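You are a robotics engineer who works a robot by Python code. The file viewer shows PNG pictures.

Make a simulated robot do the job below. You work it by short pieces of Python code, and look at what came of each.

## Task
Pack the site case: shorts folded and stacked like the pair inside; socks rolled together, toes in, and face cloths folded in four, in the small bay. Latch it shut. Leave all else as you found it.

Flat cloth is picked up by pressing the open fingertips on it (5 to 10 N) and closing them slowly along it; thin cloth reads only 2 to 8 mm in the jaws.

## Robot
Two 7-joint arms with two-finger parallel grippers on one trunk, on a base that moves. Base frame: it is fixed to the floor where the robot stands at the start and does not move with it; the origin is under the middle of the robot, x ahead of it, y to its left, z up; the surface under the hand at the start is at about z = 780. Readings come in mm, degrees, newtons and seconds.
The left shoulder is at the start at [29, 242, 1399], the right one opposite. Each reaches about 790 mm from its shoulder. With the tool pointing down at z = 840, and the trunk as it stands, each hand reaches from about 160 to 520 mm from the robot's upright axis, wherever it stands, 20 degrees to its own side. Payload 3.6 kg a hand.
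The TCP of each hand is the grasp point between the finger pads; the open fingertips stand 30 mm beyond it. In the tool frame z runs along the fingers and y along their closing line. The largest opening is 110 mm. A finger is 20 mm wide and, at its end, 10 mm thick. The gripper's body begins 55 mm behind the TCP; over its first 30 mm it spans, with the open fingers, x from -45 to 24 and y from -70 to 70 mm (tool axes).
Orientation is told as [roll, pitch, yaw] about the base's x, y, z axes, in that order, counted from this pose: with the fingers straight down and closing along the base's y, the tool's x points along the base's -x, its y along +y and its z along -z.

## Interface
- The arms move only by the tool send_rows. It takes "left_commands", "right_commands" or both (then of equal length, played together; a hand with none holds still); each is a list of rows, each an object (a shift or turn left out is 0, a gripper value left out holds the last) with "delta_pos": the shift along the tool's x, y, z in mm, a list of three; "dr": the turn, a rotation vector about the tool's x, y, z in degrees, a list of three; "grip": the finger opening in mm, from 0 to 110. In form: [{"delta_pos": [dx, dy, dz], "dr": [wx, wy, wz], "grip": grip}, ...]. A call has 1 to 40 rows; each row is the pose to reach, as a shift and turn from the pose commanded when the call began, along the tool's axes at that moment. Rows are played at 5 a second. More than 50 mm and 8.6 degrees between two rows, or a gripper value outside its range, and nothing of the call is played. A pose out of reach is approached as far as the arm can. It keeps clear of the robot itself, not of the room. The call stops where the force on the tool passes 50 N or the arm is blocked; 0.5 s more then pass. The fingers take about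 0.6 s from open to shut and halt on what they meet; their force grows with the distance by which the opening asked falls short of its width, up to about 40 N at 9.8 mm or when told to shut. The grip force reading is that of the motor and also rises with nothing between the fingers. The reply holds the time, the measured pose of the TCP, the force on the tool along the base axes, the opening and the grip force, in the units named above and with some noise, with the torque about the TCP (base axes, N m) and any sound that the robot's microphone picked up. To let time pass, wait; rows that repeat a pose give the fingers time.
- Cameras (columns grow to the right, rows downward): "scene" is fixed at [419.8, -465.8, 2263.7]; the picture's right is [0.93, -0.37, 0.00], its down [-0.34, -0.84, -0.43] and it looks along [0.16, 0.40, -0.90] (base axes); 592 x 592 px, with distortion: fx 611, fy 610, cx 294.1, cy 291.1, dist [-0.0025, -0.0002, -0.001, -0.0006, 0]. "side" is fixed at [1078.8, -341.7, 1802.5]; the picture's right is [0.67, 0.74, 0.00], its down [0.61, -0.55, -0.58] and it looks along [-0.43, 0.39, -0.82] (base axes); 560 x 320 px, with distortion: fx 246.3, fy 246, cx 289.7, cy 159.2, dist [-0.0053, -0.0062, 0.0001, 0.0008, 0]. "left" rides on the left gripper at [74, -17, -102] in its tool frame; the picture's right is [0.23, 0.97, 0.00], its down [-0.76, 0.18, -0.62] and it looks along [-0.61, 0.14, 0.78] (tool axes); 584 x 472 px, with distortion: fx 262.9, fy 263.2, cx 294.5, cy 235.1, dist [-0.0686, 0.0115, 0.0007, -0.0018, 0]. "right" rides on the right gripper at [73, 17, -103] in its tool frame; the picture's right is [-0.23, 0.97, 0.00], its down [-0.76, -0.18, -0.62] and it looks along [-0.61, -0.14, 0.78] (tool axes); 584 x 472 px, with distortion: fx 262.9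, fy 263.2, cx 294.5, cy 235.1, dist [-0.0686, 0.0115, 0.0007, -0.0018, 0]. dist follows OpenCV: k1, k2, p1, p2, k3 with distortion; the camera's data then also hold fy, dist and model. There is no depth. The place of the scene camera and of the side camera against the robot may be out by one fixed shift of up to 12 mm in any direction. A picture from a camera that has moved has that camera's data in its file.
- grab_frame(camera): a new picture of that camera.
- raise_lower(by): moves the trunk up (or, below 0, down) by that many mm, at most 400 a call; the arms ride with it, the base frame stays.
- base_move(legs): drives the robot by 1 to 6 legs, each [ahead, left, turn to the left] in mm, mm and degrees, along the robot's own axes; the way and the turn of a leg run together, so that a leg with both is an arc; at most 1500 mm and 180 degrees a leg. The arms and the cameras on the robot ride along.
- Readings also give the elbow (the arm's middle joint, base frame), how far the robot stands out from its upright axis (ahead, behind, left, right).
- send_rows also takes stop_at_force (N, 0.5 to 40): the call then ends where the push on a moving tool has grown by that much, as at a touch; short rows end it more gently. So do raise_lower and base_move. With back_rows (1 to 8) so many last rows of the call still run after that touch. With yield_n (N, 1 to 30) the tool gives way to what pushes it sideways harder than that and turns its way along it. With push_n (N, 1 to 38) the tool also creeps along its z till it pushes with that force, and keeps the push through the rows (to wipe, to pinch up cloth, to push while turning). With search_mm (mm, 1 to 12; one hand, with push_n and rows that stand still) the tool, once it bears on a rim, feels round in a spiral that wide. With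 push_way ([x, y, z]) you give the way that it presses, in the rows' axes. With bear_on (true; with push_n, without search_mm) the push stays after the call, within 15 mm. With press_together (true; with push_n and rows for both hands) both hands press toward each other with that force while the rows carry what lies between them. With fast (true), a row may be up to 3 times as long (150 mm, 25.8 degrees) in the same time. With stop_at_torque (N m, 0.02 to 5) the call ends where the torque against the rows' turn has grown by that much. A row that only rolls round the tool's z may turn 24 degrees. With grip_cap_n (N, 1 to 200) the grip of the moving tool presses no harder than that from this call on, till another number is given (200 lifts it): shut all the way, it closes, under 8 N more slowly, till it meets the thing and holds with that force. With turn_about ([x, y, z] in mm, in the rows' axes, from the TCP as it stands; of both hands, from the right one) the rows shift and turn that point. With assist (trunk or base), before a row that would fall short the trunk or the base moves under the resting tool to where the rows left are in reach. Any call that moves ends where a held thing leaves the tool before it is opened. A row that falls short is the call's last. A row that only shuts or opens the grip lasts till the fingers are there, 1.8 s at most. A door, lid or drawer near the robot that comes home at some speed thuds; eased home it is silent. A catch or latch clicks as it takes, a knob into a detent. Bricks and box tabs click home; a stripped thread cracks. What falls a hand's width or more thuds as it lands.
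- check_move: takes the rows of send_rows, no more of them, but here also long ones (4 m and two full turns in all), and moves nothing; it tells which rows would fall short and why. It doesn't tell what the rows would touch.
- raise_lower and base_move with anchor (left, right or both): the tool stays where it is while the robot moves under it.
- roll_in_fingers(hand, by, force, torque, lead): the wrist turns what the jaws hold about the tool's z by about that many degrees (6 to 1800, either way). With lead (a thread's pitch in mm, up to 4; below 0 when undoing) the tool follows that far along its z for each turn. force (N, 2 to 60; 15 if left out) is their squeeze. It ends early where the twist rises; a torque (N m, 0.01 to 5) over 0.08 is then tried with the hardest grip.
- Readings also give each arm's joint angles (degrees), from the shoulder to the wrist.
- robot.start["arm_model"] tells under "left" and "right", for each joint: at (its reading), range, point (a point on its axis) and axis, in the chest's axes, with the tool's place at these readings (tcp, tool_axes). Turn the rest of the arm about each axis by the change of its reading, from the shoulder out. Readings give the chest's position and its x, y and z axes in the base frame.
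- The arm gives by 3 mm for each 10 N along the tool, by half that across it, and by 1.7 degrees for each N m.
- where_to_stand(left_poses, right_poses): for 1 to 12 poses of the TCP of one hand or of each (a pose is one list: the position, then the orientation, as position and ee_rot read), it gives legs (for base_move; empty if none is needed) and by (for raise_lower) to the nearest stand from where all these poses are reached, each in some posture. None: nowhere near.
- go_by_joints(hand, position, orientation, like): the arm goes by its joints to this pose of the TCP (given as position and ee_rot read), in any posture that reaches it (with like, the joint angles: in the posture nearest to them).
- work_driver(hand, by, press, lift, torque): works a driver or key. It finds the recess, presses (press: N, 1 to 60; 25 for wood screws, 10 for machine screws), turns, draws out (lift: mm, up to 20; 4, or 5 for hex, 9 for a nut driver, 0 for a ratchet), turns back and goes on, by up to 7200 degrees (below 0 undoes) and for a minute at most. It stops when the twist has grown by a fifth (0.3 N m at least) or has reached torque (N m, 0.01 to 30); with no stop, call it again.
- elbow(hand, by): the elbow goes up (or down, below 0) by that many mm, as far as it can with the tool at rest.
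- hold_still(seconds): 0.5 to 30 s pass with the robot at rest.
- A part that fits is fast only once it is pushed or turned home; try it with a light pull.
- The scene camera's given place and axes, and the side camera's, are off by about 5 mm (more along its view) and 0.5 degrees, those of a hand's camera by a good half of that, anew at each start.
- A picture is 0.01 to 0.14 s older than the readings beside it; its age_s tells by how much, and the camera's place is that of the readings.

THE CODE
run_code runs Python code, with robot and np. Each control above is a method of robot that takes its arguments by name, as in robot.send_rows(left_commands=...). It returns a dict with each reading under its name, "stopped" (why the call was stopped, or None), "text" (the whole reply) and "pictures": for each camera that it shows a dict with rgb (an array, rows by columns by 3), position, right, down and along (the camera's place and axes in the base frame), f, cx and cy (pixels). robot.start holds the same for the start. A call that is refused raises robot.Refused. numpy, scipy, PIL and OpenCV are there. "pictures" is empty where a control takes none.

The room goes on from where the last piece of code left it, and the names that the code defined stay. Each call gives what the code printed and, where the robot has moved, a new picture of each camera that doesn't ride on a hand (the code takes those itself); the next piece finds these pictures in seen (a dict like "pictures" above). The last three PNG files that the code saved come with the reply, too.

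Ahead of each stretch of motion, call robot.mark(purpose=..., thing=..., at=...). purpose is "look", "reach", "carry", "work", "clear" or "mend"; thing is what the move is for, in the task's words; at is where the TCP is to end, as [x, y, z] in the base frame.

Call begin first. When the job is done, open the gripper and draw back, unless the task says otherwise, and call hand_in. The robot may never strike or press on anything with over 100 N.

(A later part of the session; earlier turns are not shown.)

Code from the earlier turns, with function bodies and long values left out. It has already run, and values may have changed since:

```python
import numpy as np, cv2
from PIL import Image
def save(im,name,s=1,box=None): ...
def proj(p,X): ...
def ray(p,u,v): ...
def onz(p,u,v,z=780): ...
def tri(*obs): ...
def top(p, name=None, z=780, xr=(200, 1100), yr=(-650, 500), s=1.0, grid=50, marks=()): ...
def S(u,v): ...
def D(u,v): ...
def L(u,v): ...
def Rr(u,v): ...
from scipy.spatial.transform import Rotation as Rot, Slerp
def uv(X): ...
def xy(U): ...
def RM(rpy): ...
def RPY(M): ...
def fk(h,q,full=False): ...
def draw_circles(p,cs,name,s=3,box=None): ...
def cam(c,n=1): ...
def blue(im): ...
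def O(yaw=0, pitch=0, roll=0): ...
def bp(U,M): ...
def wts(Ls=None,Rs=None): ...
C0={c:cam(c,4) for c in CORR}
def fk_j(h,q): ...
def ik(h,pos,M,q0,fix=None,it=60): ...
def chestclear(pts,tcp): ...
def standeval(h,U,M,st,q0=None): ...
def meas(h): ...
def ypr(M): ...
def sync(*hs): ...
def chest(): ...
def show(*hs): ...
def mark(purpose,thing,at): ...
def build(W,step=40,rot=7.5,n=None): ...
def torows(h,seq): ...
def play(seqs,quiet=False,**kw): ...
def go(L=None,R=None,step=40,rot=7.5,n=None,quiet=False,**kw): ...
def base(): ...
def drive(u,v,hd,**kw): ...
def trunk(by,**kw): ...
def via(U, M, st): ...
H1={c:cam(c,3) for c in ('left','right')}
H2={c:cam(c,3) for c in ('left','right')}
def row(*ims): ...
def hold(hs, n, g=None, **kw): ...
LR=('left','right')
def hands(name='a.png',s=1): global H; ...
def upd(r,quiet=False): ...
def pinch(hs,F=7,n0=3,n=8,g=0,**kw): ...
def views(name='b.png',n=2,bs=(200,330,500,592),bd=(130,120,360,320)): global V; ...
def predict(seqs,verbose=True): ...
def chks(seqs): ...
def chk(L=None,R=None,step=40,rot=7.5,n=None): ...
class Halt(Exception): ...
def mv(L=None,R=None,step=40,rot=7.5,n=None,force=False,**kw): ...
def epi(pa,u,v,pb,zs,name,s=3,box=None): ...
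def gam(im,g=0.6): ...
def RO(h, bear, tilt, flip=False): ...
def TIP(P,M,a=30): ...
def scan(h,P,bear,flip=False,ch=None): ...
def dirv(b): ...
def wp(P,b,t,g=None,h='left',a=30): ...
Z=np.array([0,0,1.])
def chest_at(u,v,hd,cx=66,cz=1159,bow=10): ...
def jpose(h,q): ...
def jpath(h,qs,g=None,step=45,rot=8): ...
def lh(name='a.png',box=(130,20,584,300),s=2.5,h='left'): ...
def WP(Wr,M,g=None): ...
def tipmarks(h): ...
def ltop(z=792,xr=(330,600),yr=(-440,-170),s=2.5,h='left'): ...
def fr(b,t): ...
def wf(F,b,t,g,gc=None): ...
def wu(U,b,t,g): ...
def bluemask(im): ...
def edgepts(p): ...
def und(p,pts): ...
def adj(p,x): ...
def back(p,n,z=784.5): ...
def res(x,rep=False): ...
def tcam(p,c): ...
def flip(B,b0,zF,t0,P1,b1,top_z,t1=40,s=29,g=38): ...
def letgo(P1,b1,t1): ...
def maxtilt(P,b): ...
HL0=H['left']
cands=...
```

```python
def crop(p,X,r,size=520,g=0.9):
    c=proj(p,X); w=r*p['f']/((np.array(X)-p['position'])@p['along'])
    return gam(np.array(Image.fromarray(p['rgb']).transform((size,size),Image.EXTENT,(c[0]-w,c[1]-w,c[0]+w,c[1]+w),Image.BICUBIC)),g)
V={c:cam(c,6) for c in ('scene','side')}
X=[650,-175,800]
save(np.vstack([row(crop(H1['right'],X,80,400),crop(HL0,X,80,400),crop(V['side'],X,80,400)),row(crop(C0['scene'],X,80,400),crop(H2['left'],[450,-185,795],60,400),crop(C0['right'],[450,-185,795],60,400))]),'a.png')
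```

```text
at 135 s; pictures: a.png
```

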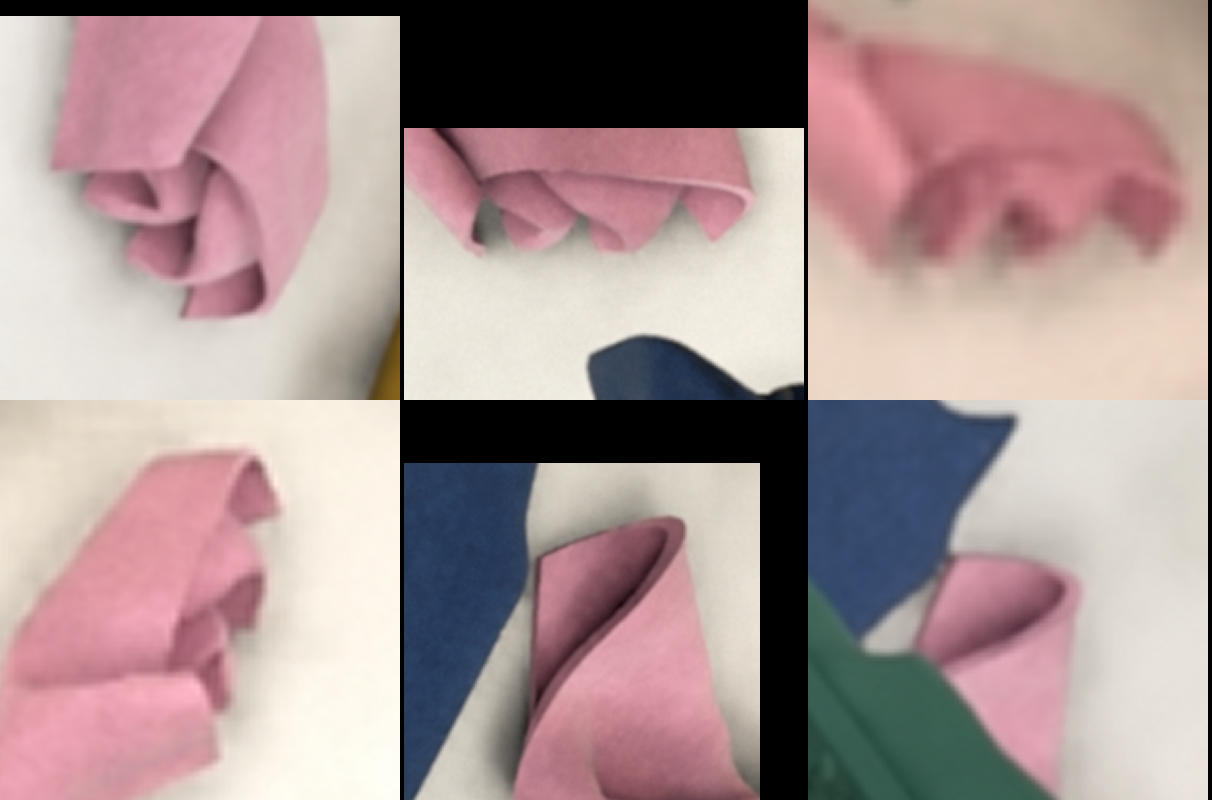

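```python
mark('reach','face cloths',[612,-232,900])
trunk(80,anchor='left')
wr=[WP([215,-480,965],O(12,-5,8)),WP([300,-470,1025],O(10,15,5)),WP([440,-400,1075],O(5,22)),([600,-250,905],O(0,15),36)]
wl=[([540,-150,945],O(-85),34),([500,-150,935],O(-85),30),([460,-165,915],O(-80),26),([432,-186,880],O(-75),24)]
print(chk(wl,wr,step=46),[(a[0]+30*a[1][:,2]).round() for a in wr])
```

```text
stops so far : 1
chest [ 145. -163. 1240.] bow 6.0 [-353.0, 410.0]
L [ 570.5 -165.3  948.8] ypr [-85.  -0.  -0.] F [ 0.1 -0.1 -0.2] gap 40.3 gf 0.1 elb [ 506.  113. 1186.] q [87, 20, -96, 94, 111, -98, 28]
R [  97.3 -460.1  743.8] ypr [ 17. -15.  10.] F [-0.2  1.   0.1] gap 57.8 gf 0.0 elb [ -93. -361. 1023.] q [-46, -4, 17, 127, 151, 115, 102]
  pred left 17 rows; elbow v 88.0 135.0 zmin 1140.0 q [79, 15, -105, 111, 95, -93, 62] err 0 []
  pred right 17 rows; elbow v -397.0 -296.0 zmin 925.0 q [29, -23, -15, 88, 117, 126, 143] err 0 []
True [array([ 190., -454.,  748.]), array([ 353., -441.,  813.]), array([ 522., -393.,  871.]), array([ 608., -250.,  876.])]
at 136 s; pictures: scene, side
```

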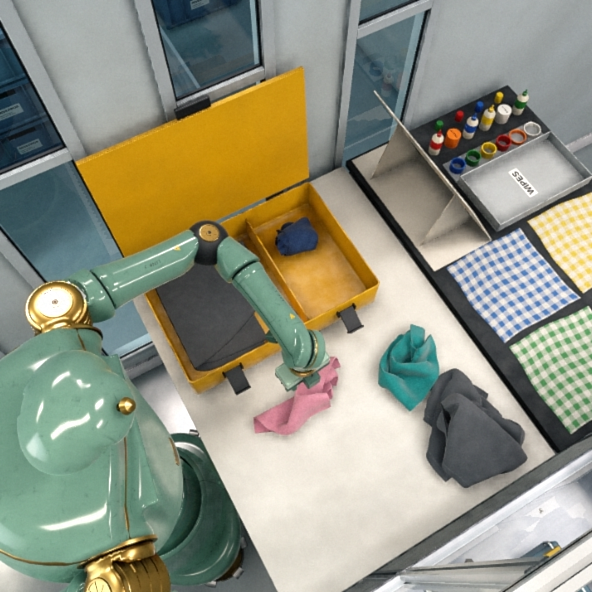

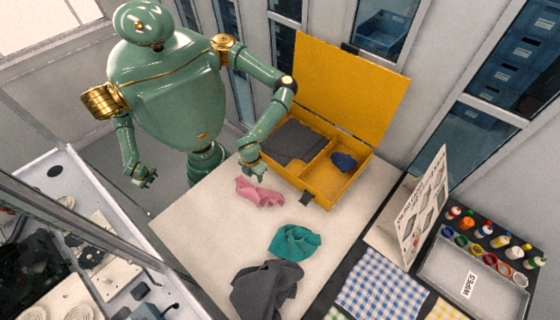

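```python
def lowtip(seq):
    m=1e9
    for (p0,M0,g0),(p1,M1,g1) in zip(seq[:-1],seq[1:]):
        for s in (0,0.5,1):
            for x in (-10,10):
                for y in (-g1/2-10,g1/2+10):
                    X=(p0+M0@[x,y,30])*(1-s)+(p1+M1@[x,y,30])*s
                    if X[0]>300: m=min(m,X[2])
    return m
wr=[WP([205,-482,975],O(15,-5,5),40),WP([270,-478,1030],O(25,8,3),30),WP([340,-420,1075],O(50,10),26),([432,-215,885],O(100),24)]
wl=[([580,-170,945],O(-100),38),([595,-180,935],O(-120),38),([605,-195,920],O(-145),36),([612,-212,885],O(-180),36)]
sq=build({'left':wl,'right':wr},46); print(lowtip(sq['right'])); print(chks(sq))
```

```text
812.5356583824046
  pred left 17 rows; elbow v 46.0 111.0 zmin 1120.0 q [73, 8, -86, 69, 99, -100, -80] err 0 []
  pred right 17 rows; elbow v -521.0 -366.0 zmin 946.0 q [35, 8, -60, 110, 147, 155, 76] err 0 []
True
at 136 s; pictures: scene, side
```

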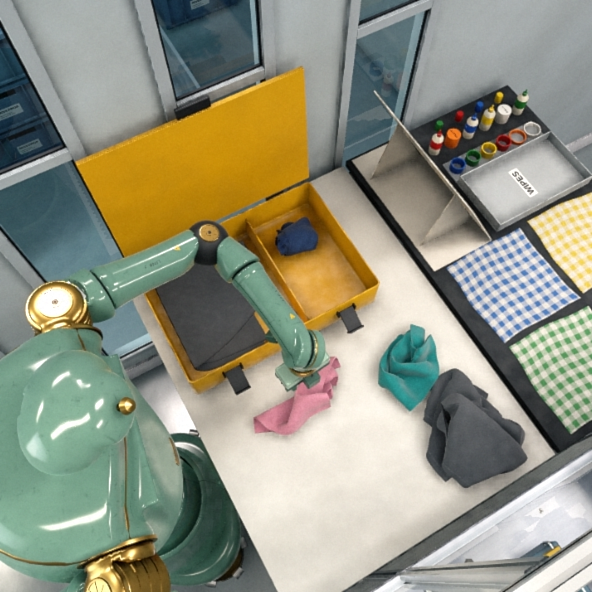

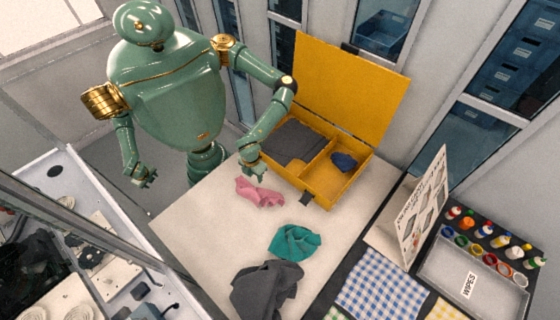

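```python
def run(sq,cuts=(),**kw):
    N=len(next(iter(sq.values()))); cs=[0]+list(cuts)+[N]
    for a,b in zip(cs[:-1],cs[1:]):
        rest={h:s[a:] for h,s in sq.items()}
        if not chks(rest): raise Halt('not moved')
        r=play({h:s[a:b] for h,s in sq.items()},**kw)
        if r['stopped']: raise Halt('stopped')
run(sq,[9])
hands('a.png')
def htop(h,z,c,r=70,s=4): return gam(top(H[h],z=z,xr=(c[0]-r,c[0]+r),yr=(c[1]-r,c[1]+r),s=s,marks=tipmarks(h),grid=25 if r<90 else 50),0.85)
save(row(htop('left',788,(615,-215)),htop('right',787,(440,-195))),'b.png')
```

```text
pred left 17 rows; elbow v 46.0 111.0 zmin 1120.0 q [73, 8, -86, 69, 99, -100, -80] err 0 []
  pred right 17 rows; elbow v -521.0 -366.0 zmin 946.0 q [35, 8, -60, 110, 147, 155, 76] err 0 []
   stops so far : 1
L [ 603.7 -191.7  926.5] ypr [-139.   -0.   -0.] F [-0.  -0.2 -0.3] gap 37.2 gf 0.0 elb [ 500.   77. 1152.] q [80, 14, -89, 80, 107, -102, -33]
R [ 347.1 -414.5  884.3] ypr [44. 10.  1.] F [ 0.1 -0.3  0.1] gap 26.6 gf 0.0 elb [  74. -507.  946.] q [-8, 21, -9, 141, 147, 148, 96]
  pred left 8 rows; elbow v 46.0 72.0 zmin 1120.0 q [74, 8, -86, 69, 100, -100, -79] err 0 []
  pred right 8 rows; elbow v -521.0 -448.0 zmin 944.0 q [36, 8, -60, 110, 147, 155, 76] err 0 []
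   stops so far : 1
L [ 612.  -212.   886.3] ypr [180.  -0.   0.] F [-0.1 -0.1 -0.2] gap 37.2 gf 0.1 elb [ 488.   47. 1121.] q [74, 8, -86, 69, 100, -100, -79]
R [ 432.8 -215.5  886.7] ypr [100.  -0.   0.] F [-0.1  0.4  0.2] gap 23.6 gf 0.1 elb [ 295. -447.  974.] q [36, 8, -60, 110, 145, 157, 75]
at 141 s; pictures: scene, side, a.png, b.png
```

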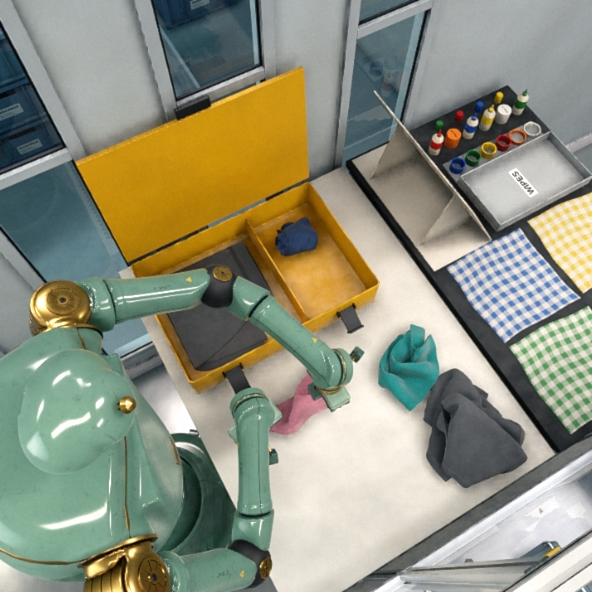

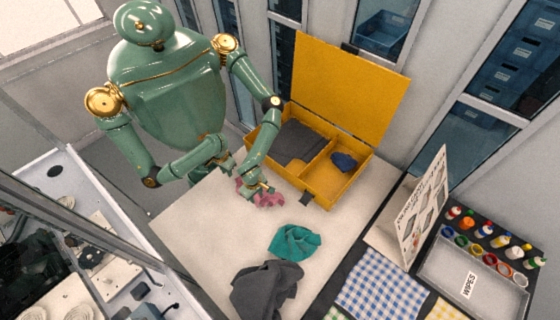

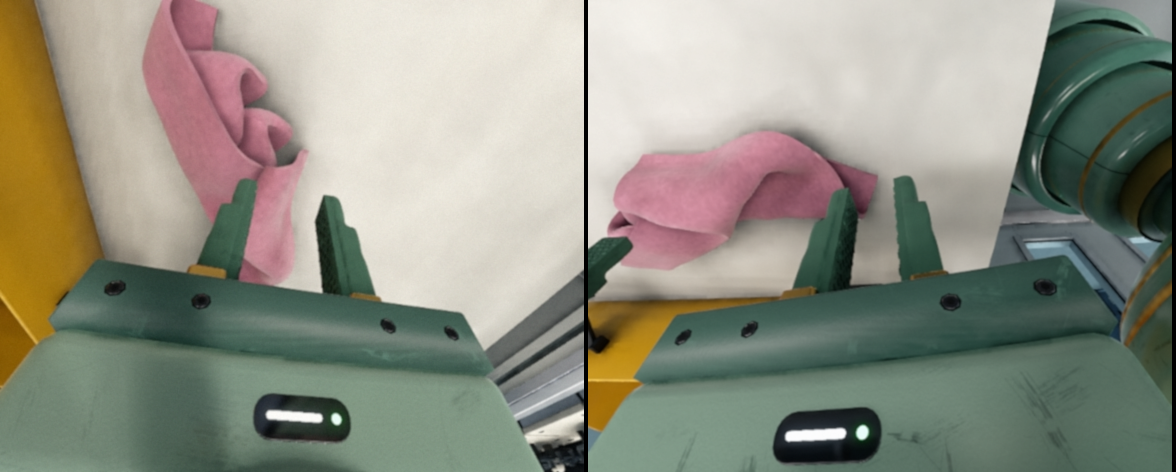

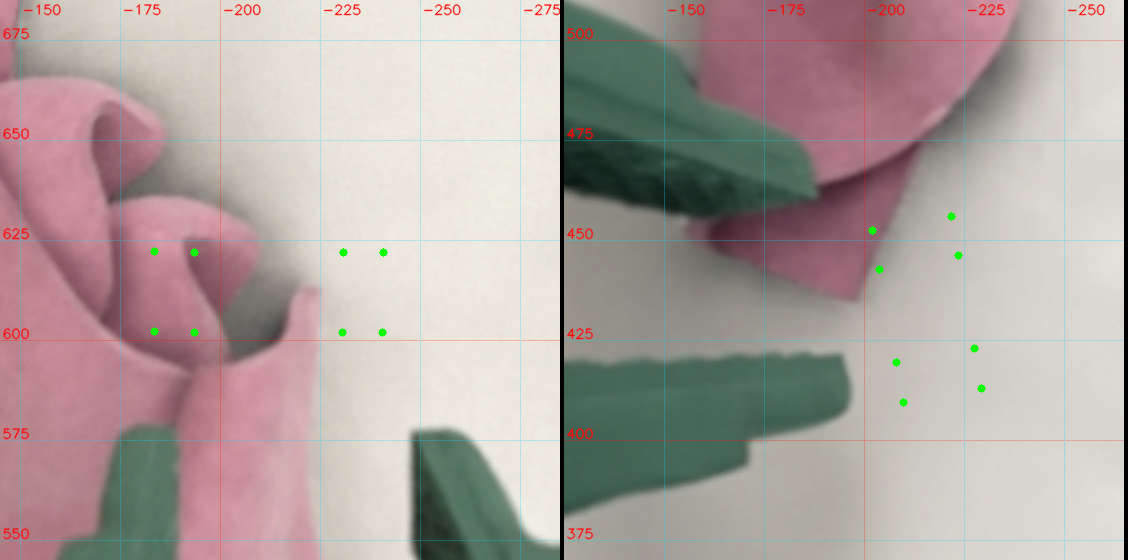

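```python
cA=np.array([441.5,-195.4,0]); d=dirv(22)
mark('reach','face cloths',cA+Z*816)
mv([([603,-221,850],O(-180),25),([603,-221,826],),([603,-221,819],)],[(cA-d*11+Z*850,O(112),24),(cA-d*10+Z*821,),(cA+Z*818,)],step=20)
hands('a.png')
mark('work','face cloths',cA+Z*815)
pinch(LR,F=6,n0=3,n=3)
hands('b.png')
```

```text
pred left 5 rows; elbow v 24.0 38.0 zmin 1088.0 q [67, 3, -87, 60, 91, -91, -86] err 0 []
  pred right 5 rows; elbow v -434.0 -411.0 zmin 949.0 q [27, 2, -56, 98, 148, 136, 68] err 0 []
   stops so far : 1
  OFF left [0.7 0.1 7.2]
L [ 603.7 -220.9  826.2] ypr [180.  -0.  -1.] F [ 0.7  0.9 13. ] gap 25.5 gf 1.0 elb [ 471.   23. 1091.] q [68, 3, -87, 60, 92, -93, -85]
R [ 441.3 -195.7  819.4] ypr [112.  -0.  -0.] F [-0.2  0.1  0.1] gap 23.6 gf 0.1 elb [ 254. -408.  950.] q [26, 2, -55, 98, 146, 137, 67]
   stops so far : 1
L [ 603.6 -221.7  824.6] ypr [180.  -0.  -0.] F [ 0.2 -1.   5.6] gap 3.0 gf 40.3 elb [ 471.   23. 1090.] q [68, 3, -87, 60, 92, -93, -85]
R [ 442.  -195.2  812.8] ypr [112.   0.  -1.] F [0.3 1.2 5.8] gap 1.9 gf 22.9 elb [ 249. -406.  947.] q [25, 1, -54, 97, 146, 135, 67]
at 146 s; pictures: scene, side, a.png, b.png
```

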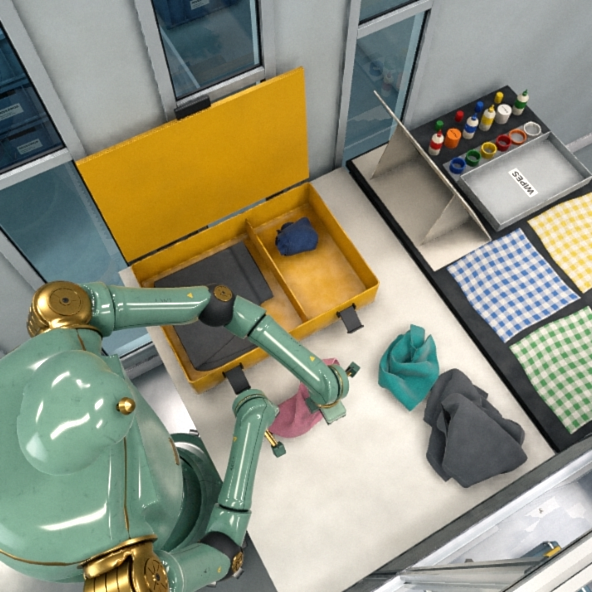

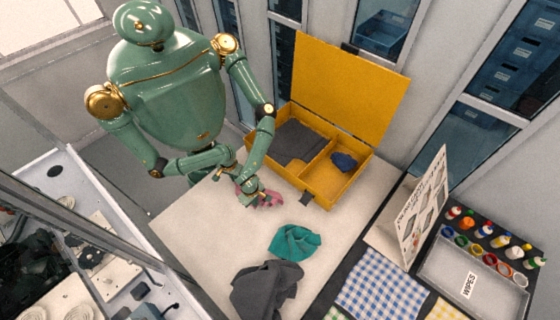

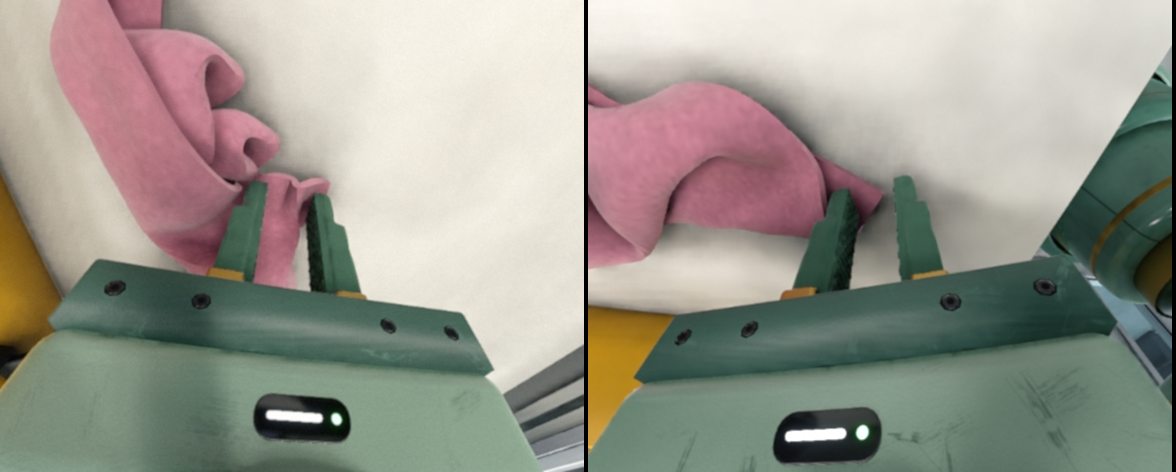

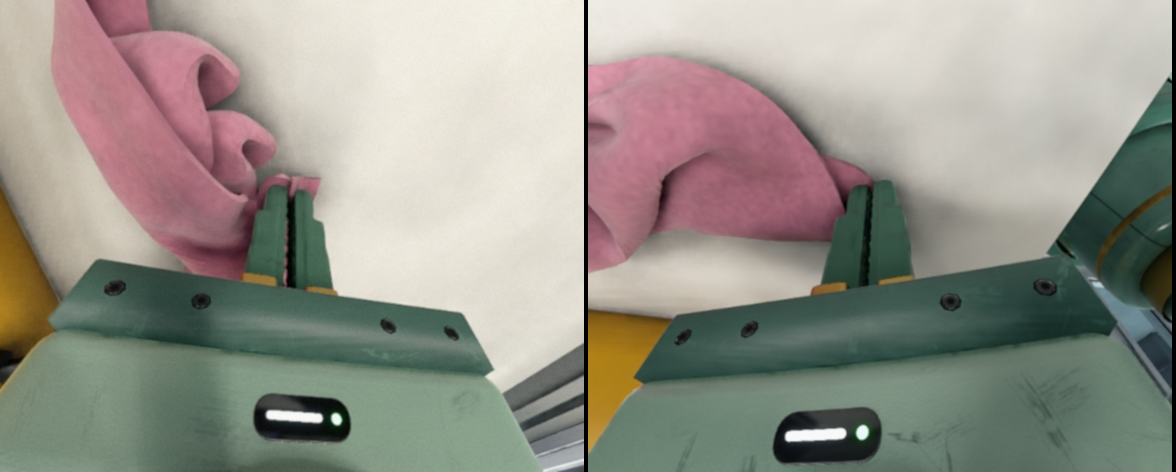

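```python
def OT(yaw,t=0,side=0):
    # yaw about the vertical, then the fingers leant ahead (+u) by t and to the left by side
    return Rot.from_euler('x',side,degrees=True).as_matrix()@Rot.from_euler('y',-t,degrees=True).as_matrix()@O(yaw)
def T(P,yaw,t=0,g=None,side=0): M=OT(yaw,t,side); return (TIP(P,M),M,g)
def tip(h): p,M=meas(h); return p+30*M[:,2]
wl=[T([612,-205,860],-165,3),T([630,-170,960],-130,20),T([640,-160,1095],-95,48)]
wr=[T([455,-225,850],108,5),T([530,-320,950],100,28),T([640,-370,1095],92,55)]
mark('work','face cloths',wl[-1][0])
mv(wl,wr,step=32)
hands('a.png'); views('b.png',bs=(220,260,460,500),bd=(170,80,340,270))
```

```text
pred left 15 rows; elbow v 38.0 134.0 zmin 1100.0 q [98, 23, -91, 117, 86, -122, 45] err 0 []
  pred right 15 rows; elbow v -510.0 -419.0 zmin 952.0 q [40, 12, -25, 125, 146, 121, 71] err 0 []
   stops so far : 1
L [ 617.8 -158.2 1112. ] ypr [-93.  -4.  48.] F [-1.5 -0.  -0.1] gap 3.0 gf 39.9 elb [ 507.  129. 1242.] q [97, 24, -90, 118, 86, -122, 46]
R [ 617.7 -368.8 1109.3] ypr [ 91.  -2. -54.] F [-1.1 -1.6 -0.6] gap 1.9 gf 22.6 elb [ 318. -484.  999.] q [41, 12, -25, 124, 146, 122, 70]
at 152 s; pictures: scene, side, a.png, b.png
```

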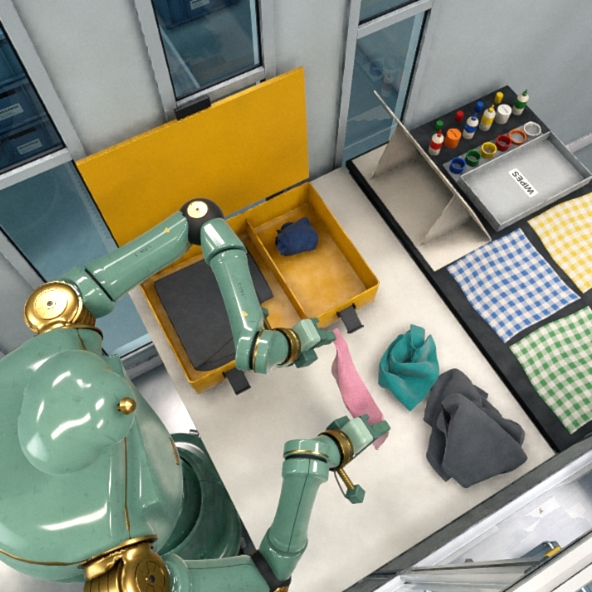

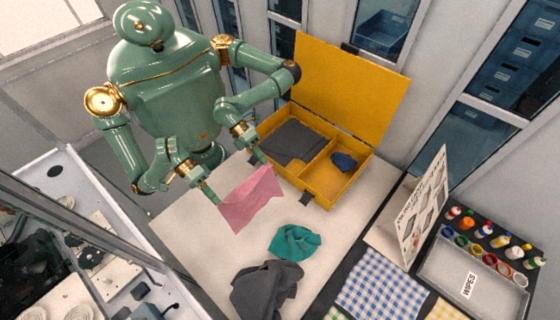

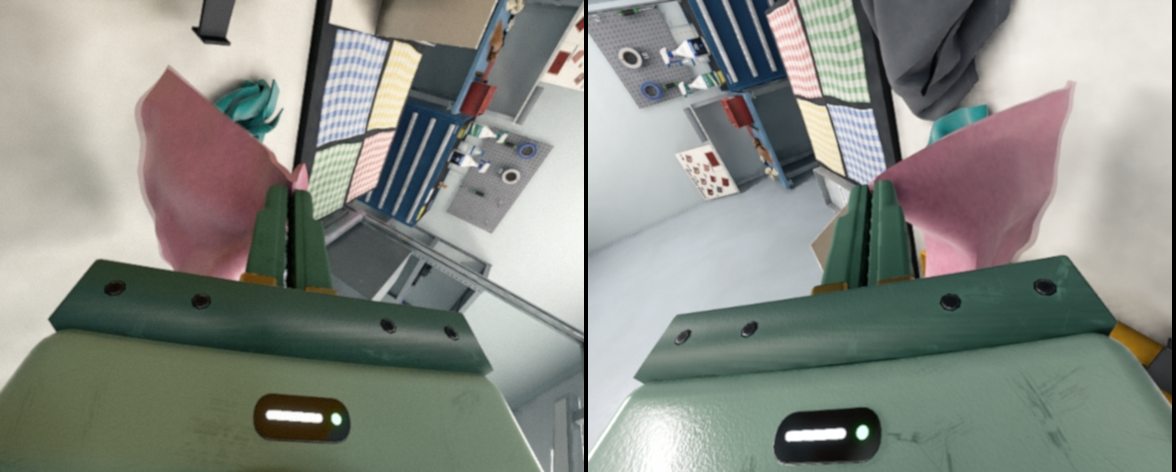

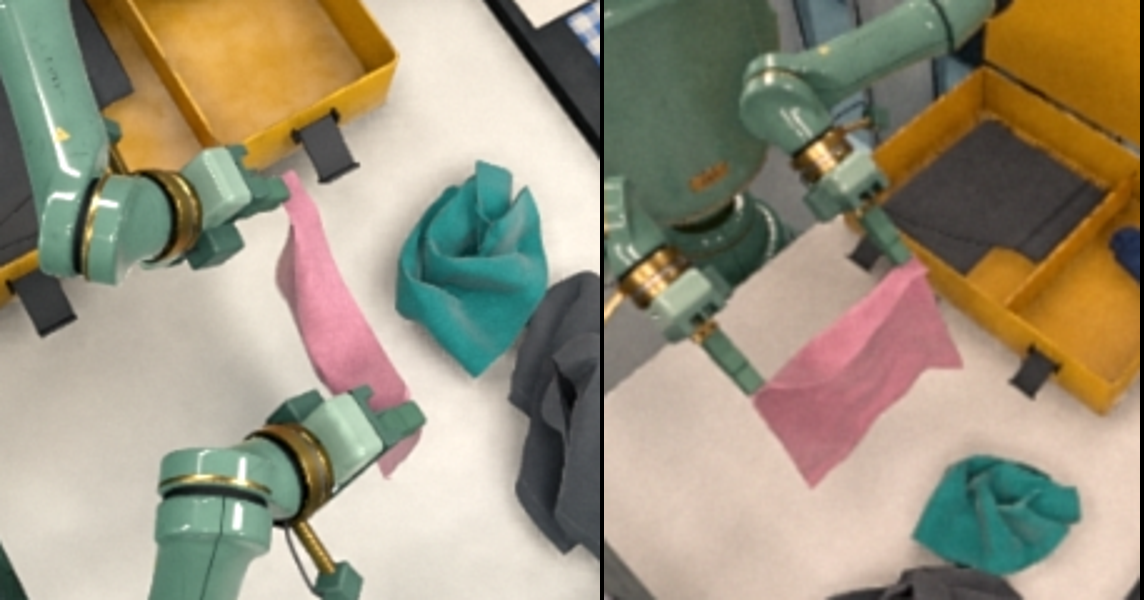

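```python
hands('a.png'); views('b.png',bs=(300,300,420,470),bd=(200,140,300,245))
print(tri((V['side'],236.2,234.2),(H['right'],484,82)),tri((V['side'],283.4,196.2),(H['left'],168,66)))
print(tip('left'),tip('right'))
```

```text
(array([ 657.52111058, -374.54168795,  824.58914709]), [array([ 0., -0.]), array([ 0. , -0.1])]) (array([ 696.63655551, -130.53388312,  844.34293062]), [array([-0.2,  0.1]), array([ 0.3, -0.7])])
[ 640.03206989 -158.19987197 1091.88814693] [ 642.08044908 -368.85203734 1091.76195996]
at 152 s; pictures: a.png, b.png
```

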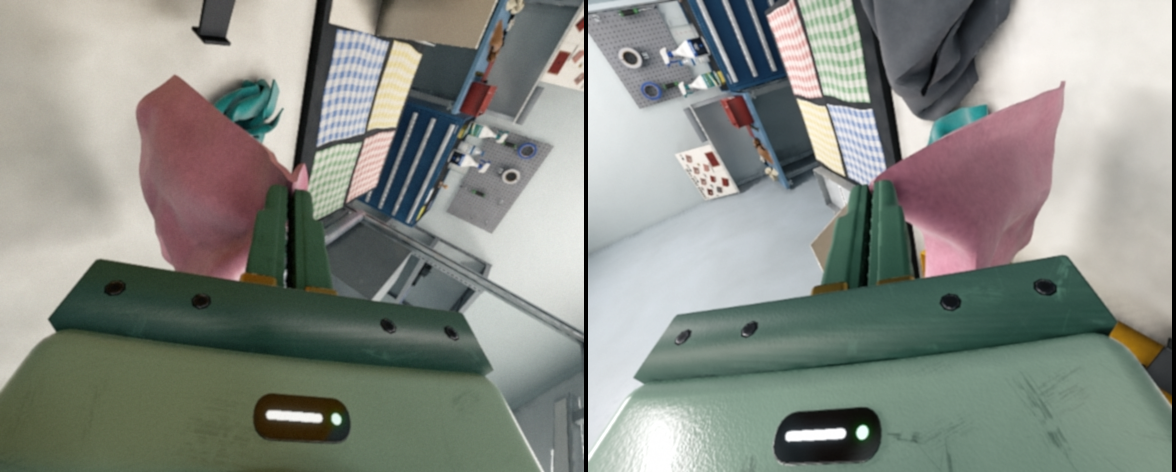

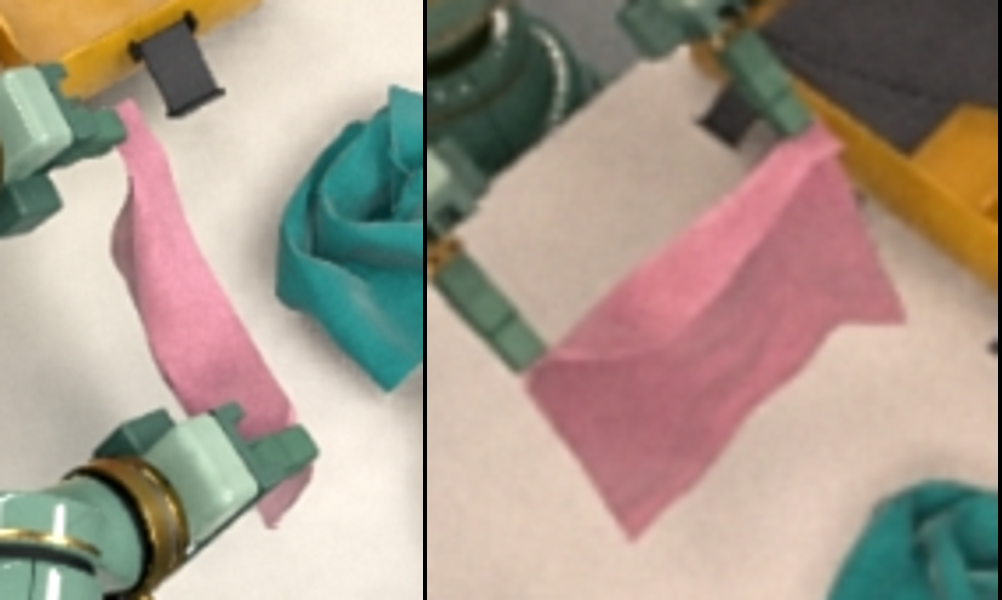

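```python
def two(pts,vl,vr,dzl=0,dul=0):
    return [T([u+dul,vl,z+dzl],-90,t) for u,z,t in pts],[T([u,vr,z],90,t) for u,z,t in pts]
pts=[(555,1075,42),(590,1035,42),(660,975,40),(725,922,36)]
wl,wr=two(pts,-150,-393,dzl=-6)
sq=build({'left':wl,'right':wr},[30,22,22,22]); print(chks(sq))
```

```text
pred left 15 rows; elbow v 117.0 138.0 zmin 1148.0 q [79, 21, -92, 86, 64, -88, 19] err 0 []
  pred right 15 rows; elbow v -555.0 -430.0 zmin 975.0 q [40, 1, -15, 84, 155, 98, 68] err 0 ['elbow-wall']
False
at 152 s; pictures: scene, side
```

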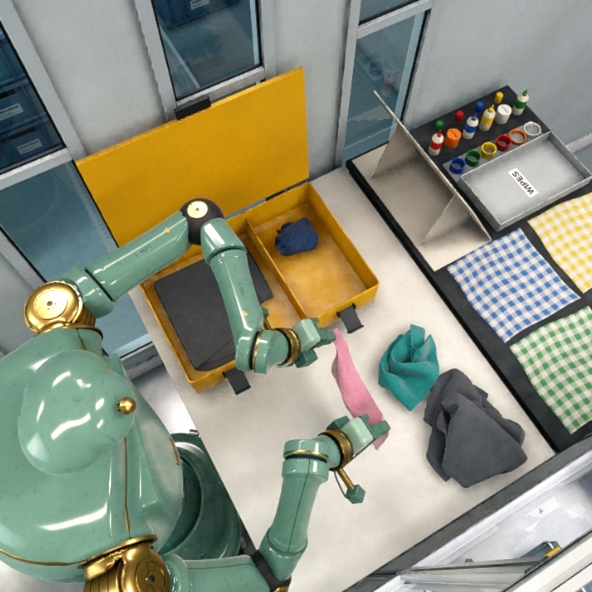

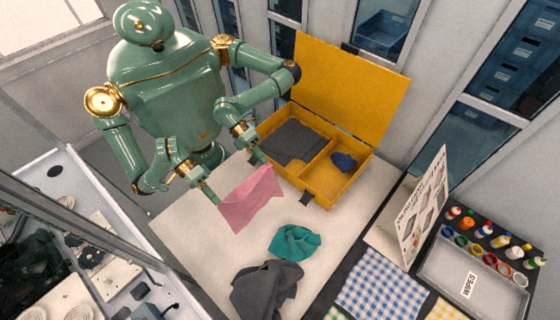

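```python
def two(pts,vl,vr,dzl=0,dul=0):
    return [T([p[0]+dul,vl,p[1]+dzl],-90,p[2]) for p in pts],[T([p[0],vr,p[1]],90,p[3],side=p[4]) for p in pts]
pts=[(568,1072,42,53,-8),(600,1035,42,50,-6),(665,975,40,42,-3),(730,922,36,36,0)]
wl,wr=two(pts,-148,-391,dzl=-6)
mv(wl,wr,step=[30,22,22,22])
hands('a.png'); views('b.png',bs=(290,320,440,490),bd=(190,140,310,260))
save(row(top(V['scene'],z=786,xr=(480,800),yr=(-460,-80),s=1.7),top(V['side'],z=786,xr=(480,800),yr=(-460,-80),s=1.7)),'c.png')
```

```text
pred left 15 rows; elbow v 117.0 141.0 zmin 1148.0 q [79, 21, -92, 85, 64, -87, 18] err 0 []
  pred right 15 rows; elbow v -534.0 -440.0 zmin 974.0 q [42, 3, -19, 83, 158, 96, 72] err 0 []
   stops so far : 1
L [ 711.9 -144.9  936.3] ypr [-90.   0.  36.] F [-1.3 -1.  -0.2] gap 3.0 gf 39.3 elb [ 497.  119. 1153.] q [80, 22, -94, 86, 64, -85, 19]
R [ 712.3 -388.7  943.2] ypr [ 90.   0. -36.] F [-0.5 -0.6 -0.3] gap 1.9 gf 22.4 elb [ 331. -395.  996.] q [40, -6, -8, 82, 149, 97, 61]
at 156 s; pictures: scene, side, a.png, b.png, c.png
```

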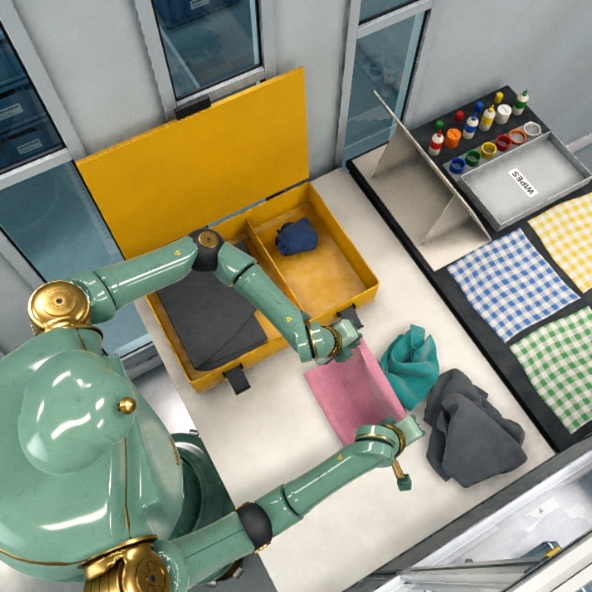

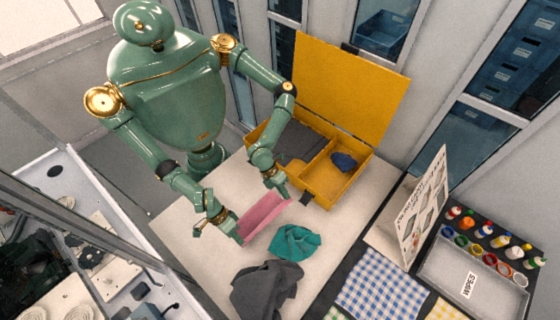

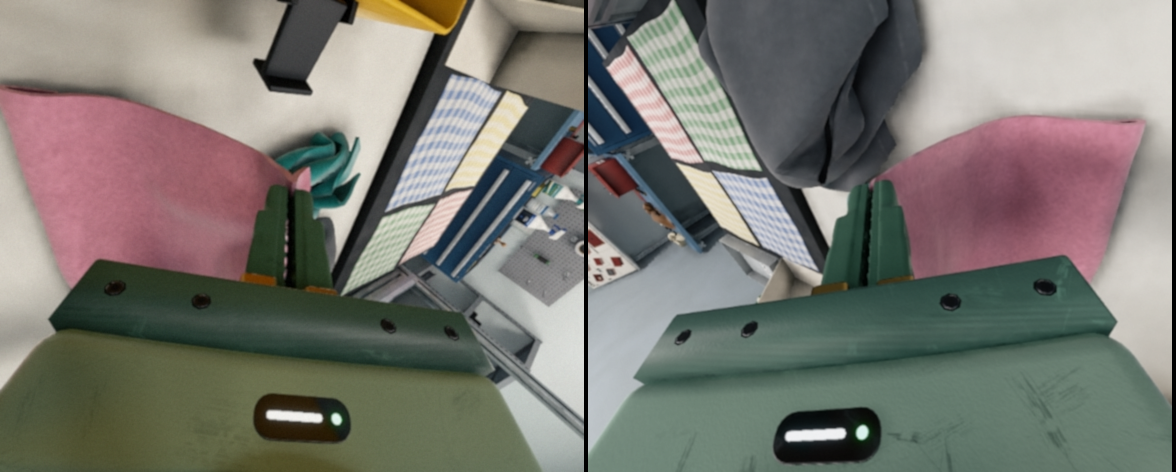

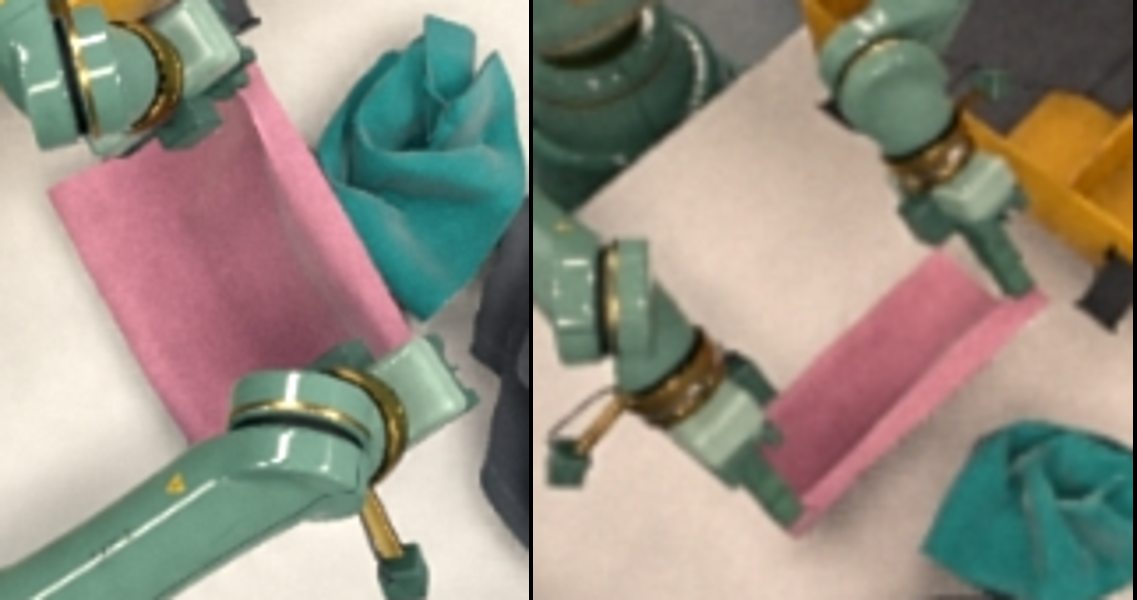

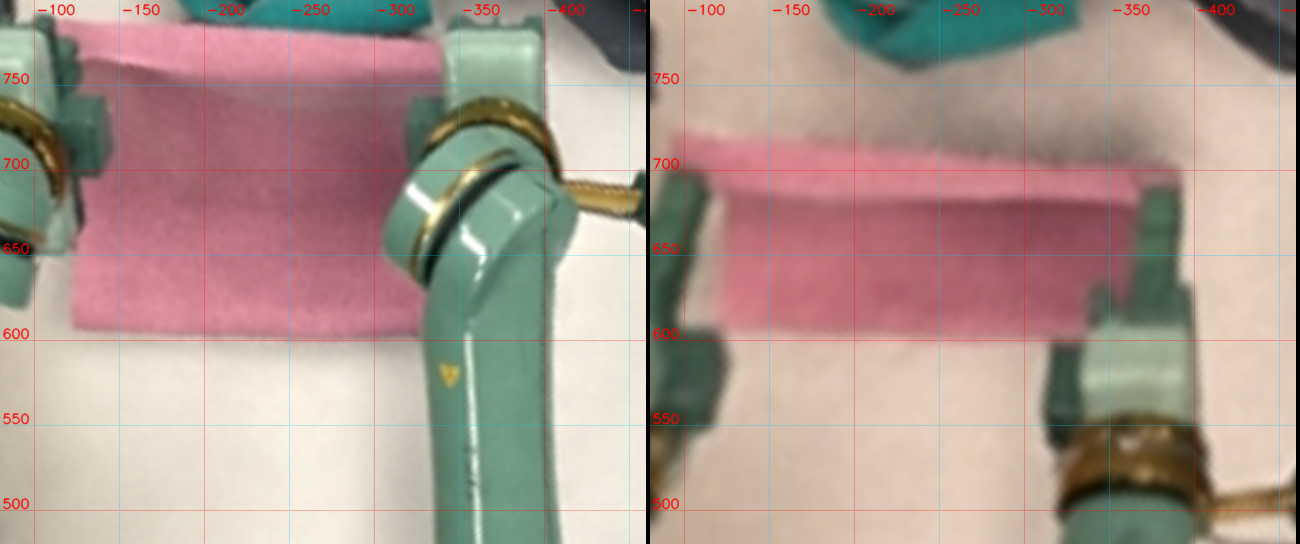

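```python
print(onz(H['right'],556,123,787),onz(H['left'],1,87,787))
pts=[(700,918,36,36,0),(660,880,38,38,0),(630,830,42,42,0)]
wl,wr=two(pts,-144,-389,dzl=-3,dul=14)
mv(wl,wr,step=20)
hands('a.png'); views('b.png',bs=(290,320,440,490),bd=(190,140,310,260))
```

```text
[ 606.14953626 -387.40967743  787.        ] [ 603.34931088 -129.39227851  787.        ]
  pred left 9 rows; elbow v 121.0 130.0 zmin 1094.0 q [69, 22, -103, 96, 45, -92, 40] err 0 []
  pred right 9 rows; elbow v -398.0 -377.0 zmin 933.0 q [13, -6, -6, 101, 154, 78, 65] err 0 []
   stops so far : 1
L [ 623.2 -142.3  846.7] ypr [-90.   0.  42.] F [-1.5 -1.4 -0.1] gap 3.0 gf 40.0 elb [ 470.  128. 1090.] q [68, 22, -102, 96, 44, -91, 39]
R [ 609.6 -388.8  850.6] ypr [ 90.  -0. -41.] F [-0.7 -0.  -0.1] gap 1.9 gf 22.8 elb [ 201. -376.  933.] q [13, -7, -6, 100, 154, 78, 64]
at 159 s; pictures: scene, side, a.png, b.png
```

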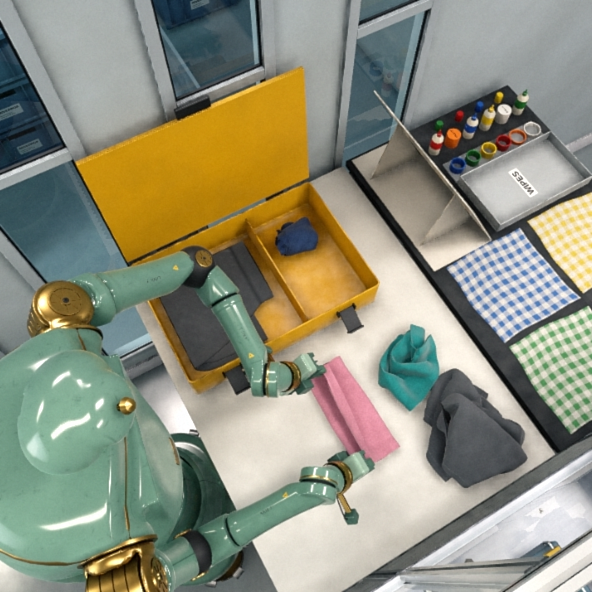

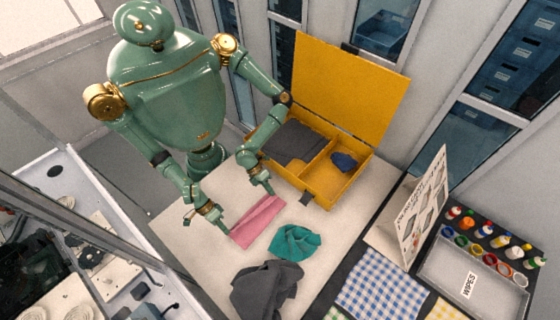

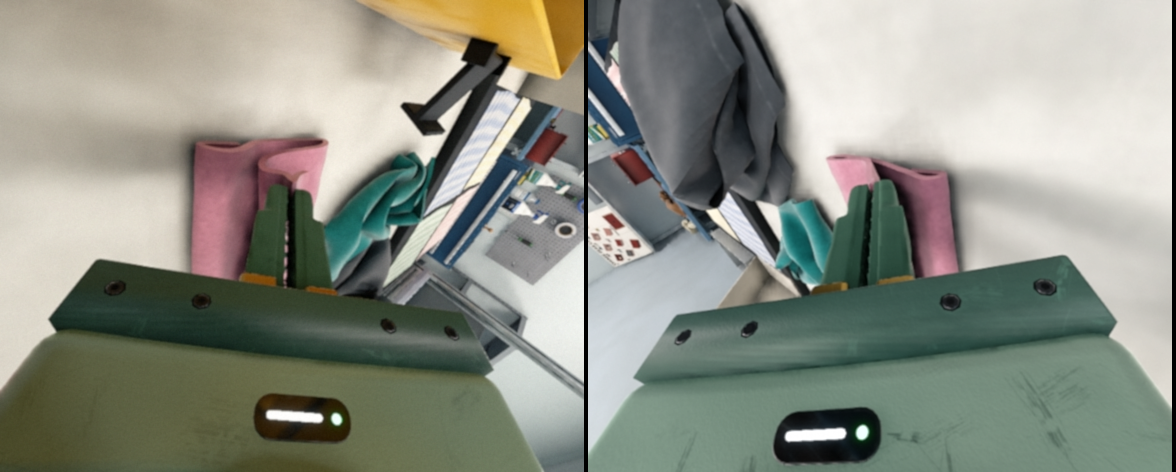

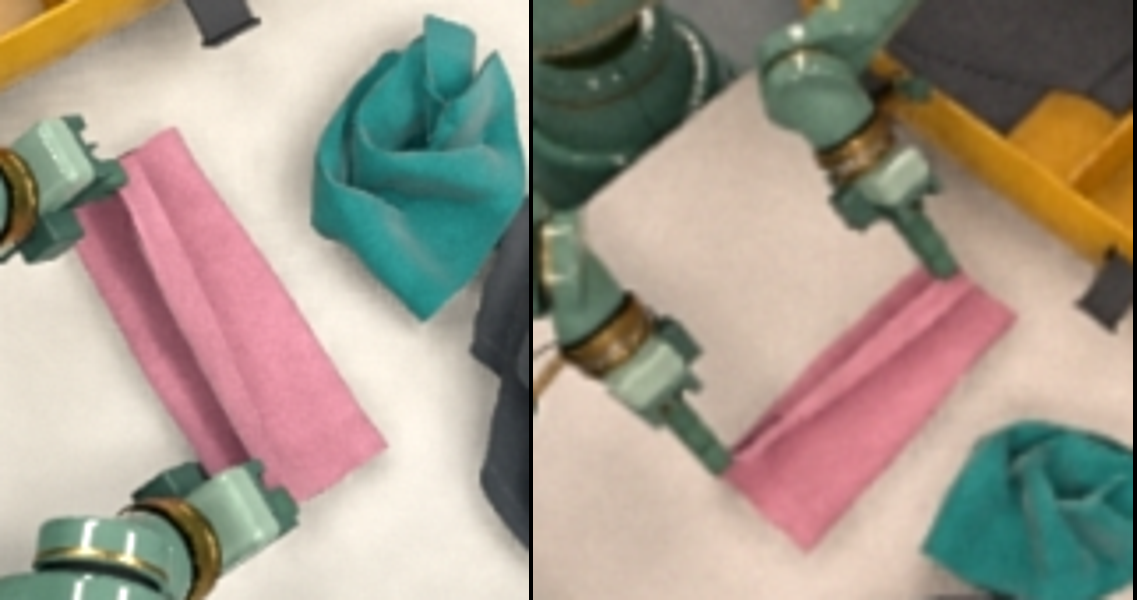

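```python
mark('mend','face cloths',[470,-144,945])
pts=[(570,862,34,38,-3),(520,905,26,32,-8),(478,918,20,28,-12)]
wl,wr=two(pts,-144,-389,dzl=-5,dul=8)
mv(wl,wr,step=22)
hands('a.png'); views('b.png',bs=(240,330,420,520),bd=(170,120,310,260))
```

```text
pred left 9 rows; elbow v 131.0 142.0 zmin 1091.0 q [74, 24, -94, 126, 89, -121, 60] err 0 []
  pred right 9 rows; elbow v -425.0 -376.0 zmin 926.0 q [7, 5, -24, 136, 111, 142, 41] err 0 []
   stops so far : 1
L [ 475.1 -142.8  938.5] ypr [-90.   0.  20.] F [-0.7 -0.7 -0.6] gap 3.0 gf 40.1 elb [ 485.  137. 1125.] q [74, 24, -95, 126, 88, -121, 60]
R [ 464.1 -382.7  943.4] ypr [ 90. -12. -28.] F [-0.9 -0.3 -0.1] gap 1.9 gf 22.5 elb [ 164. -427.  926.] q [8, 5, -24, 136, 111, 142, 41]
at 162 s; pictures: scene, side, a.png, b.png
```

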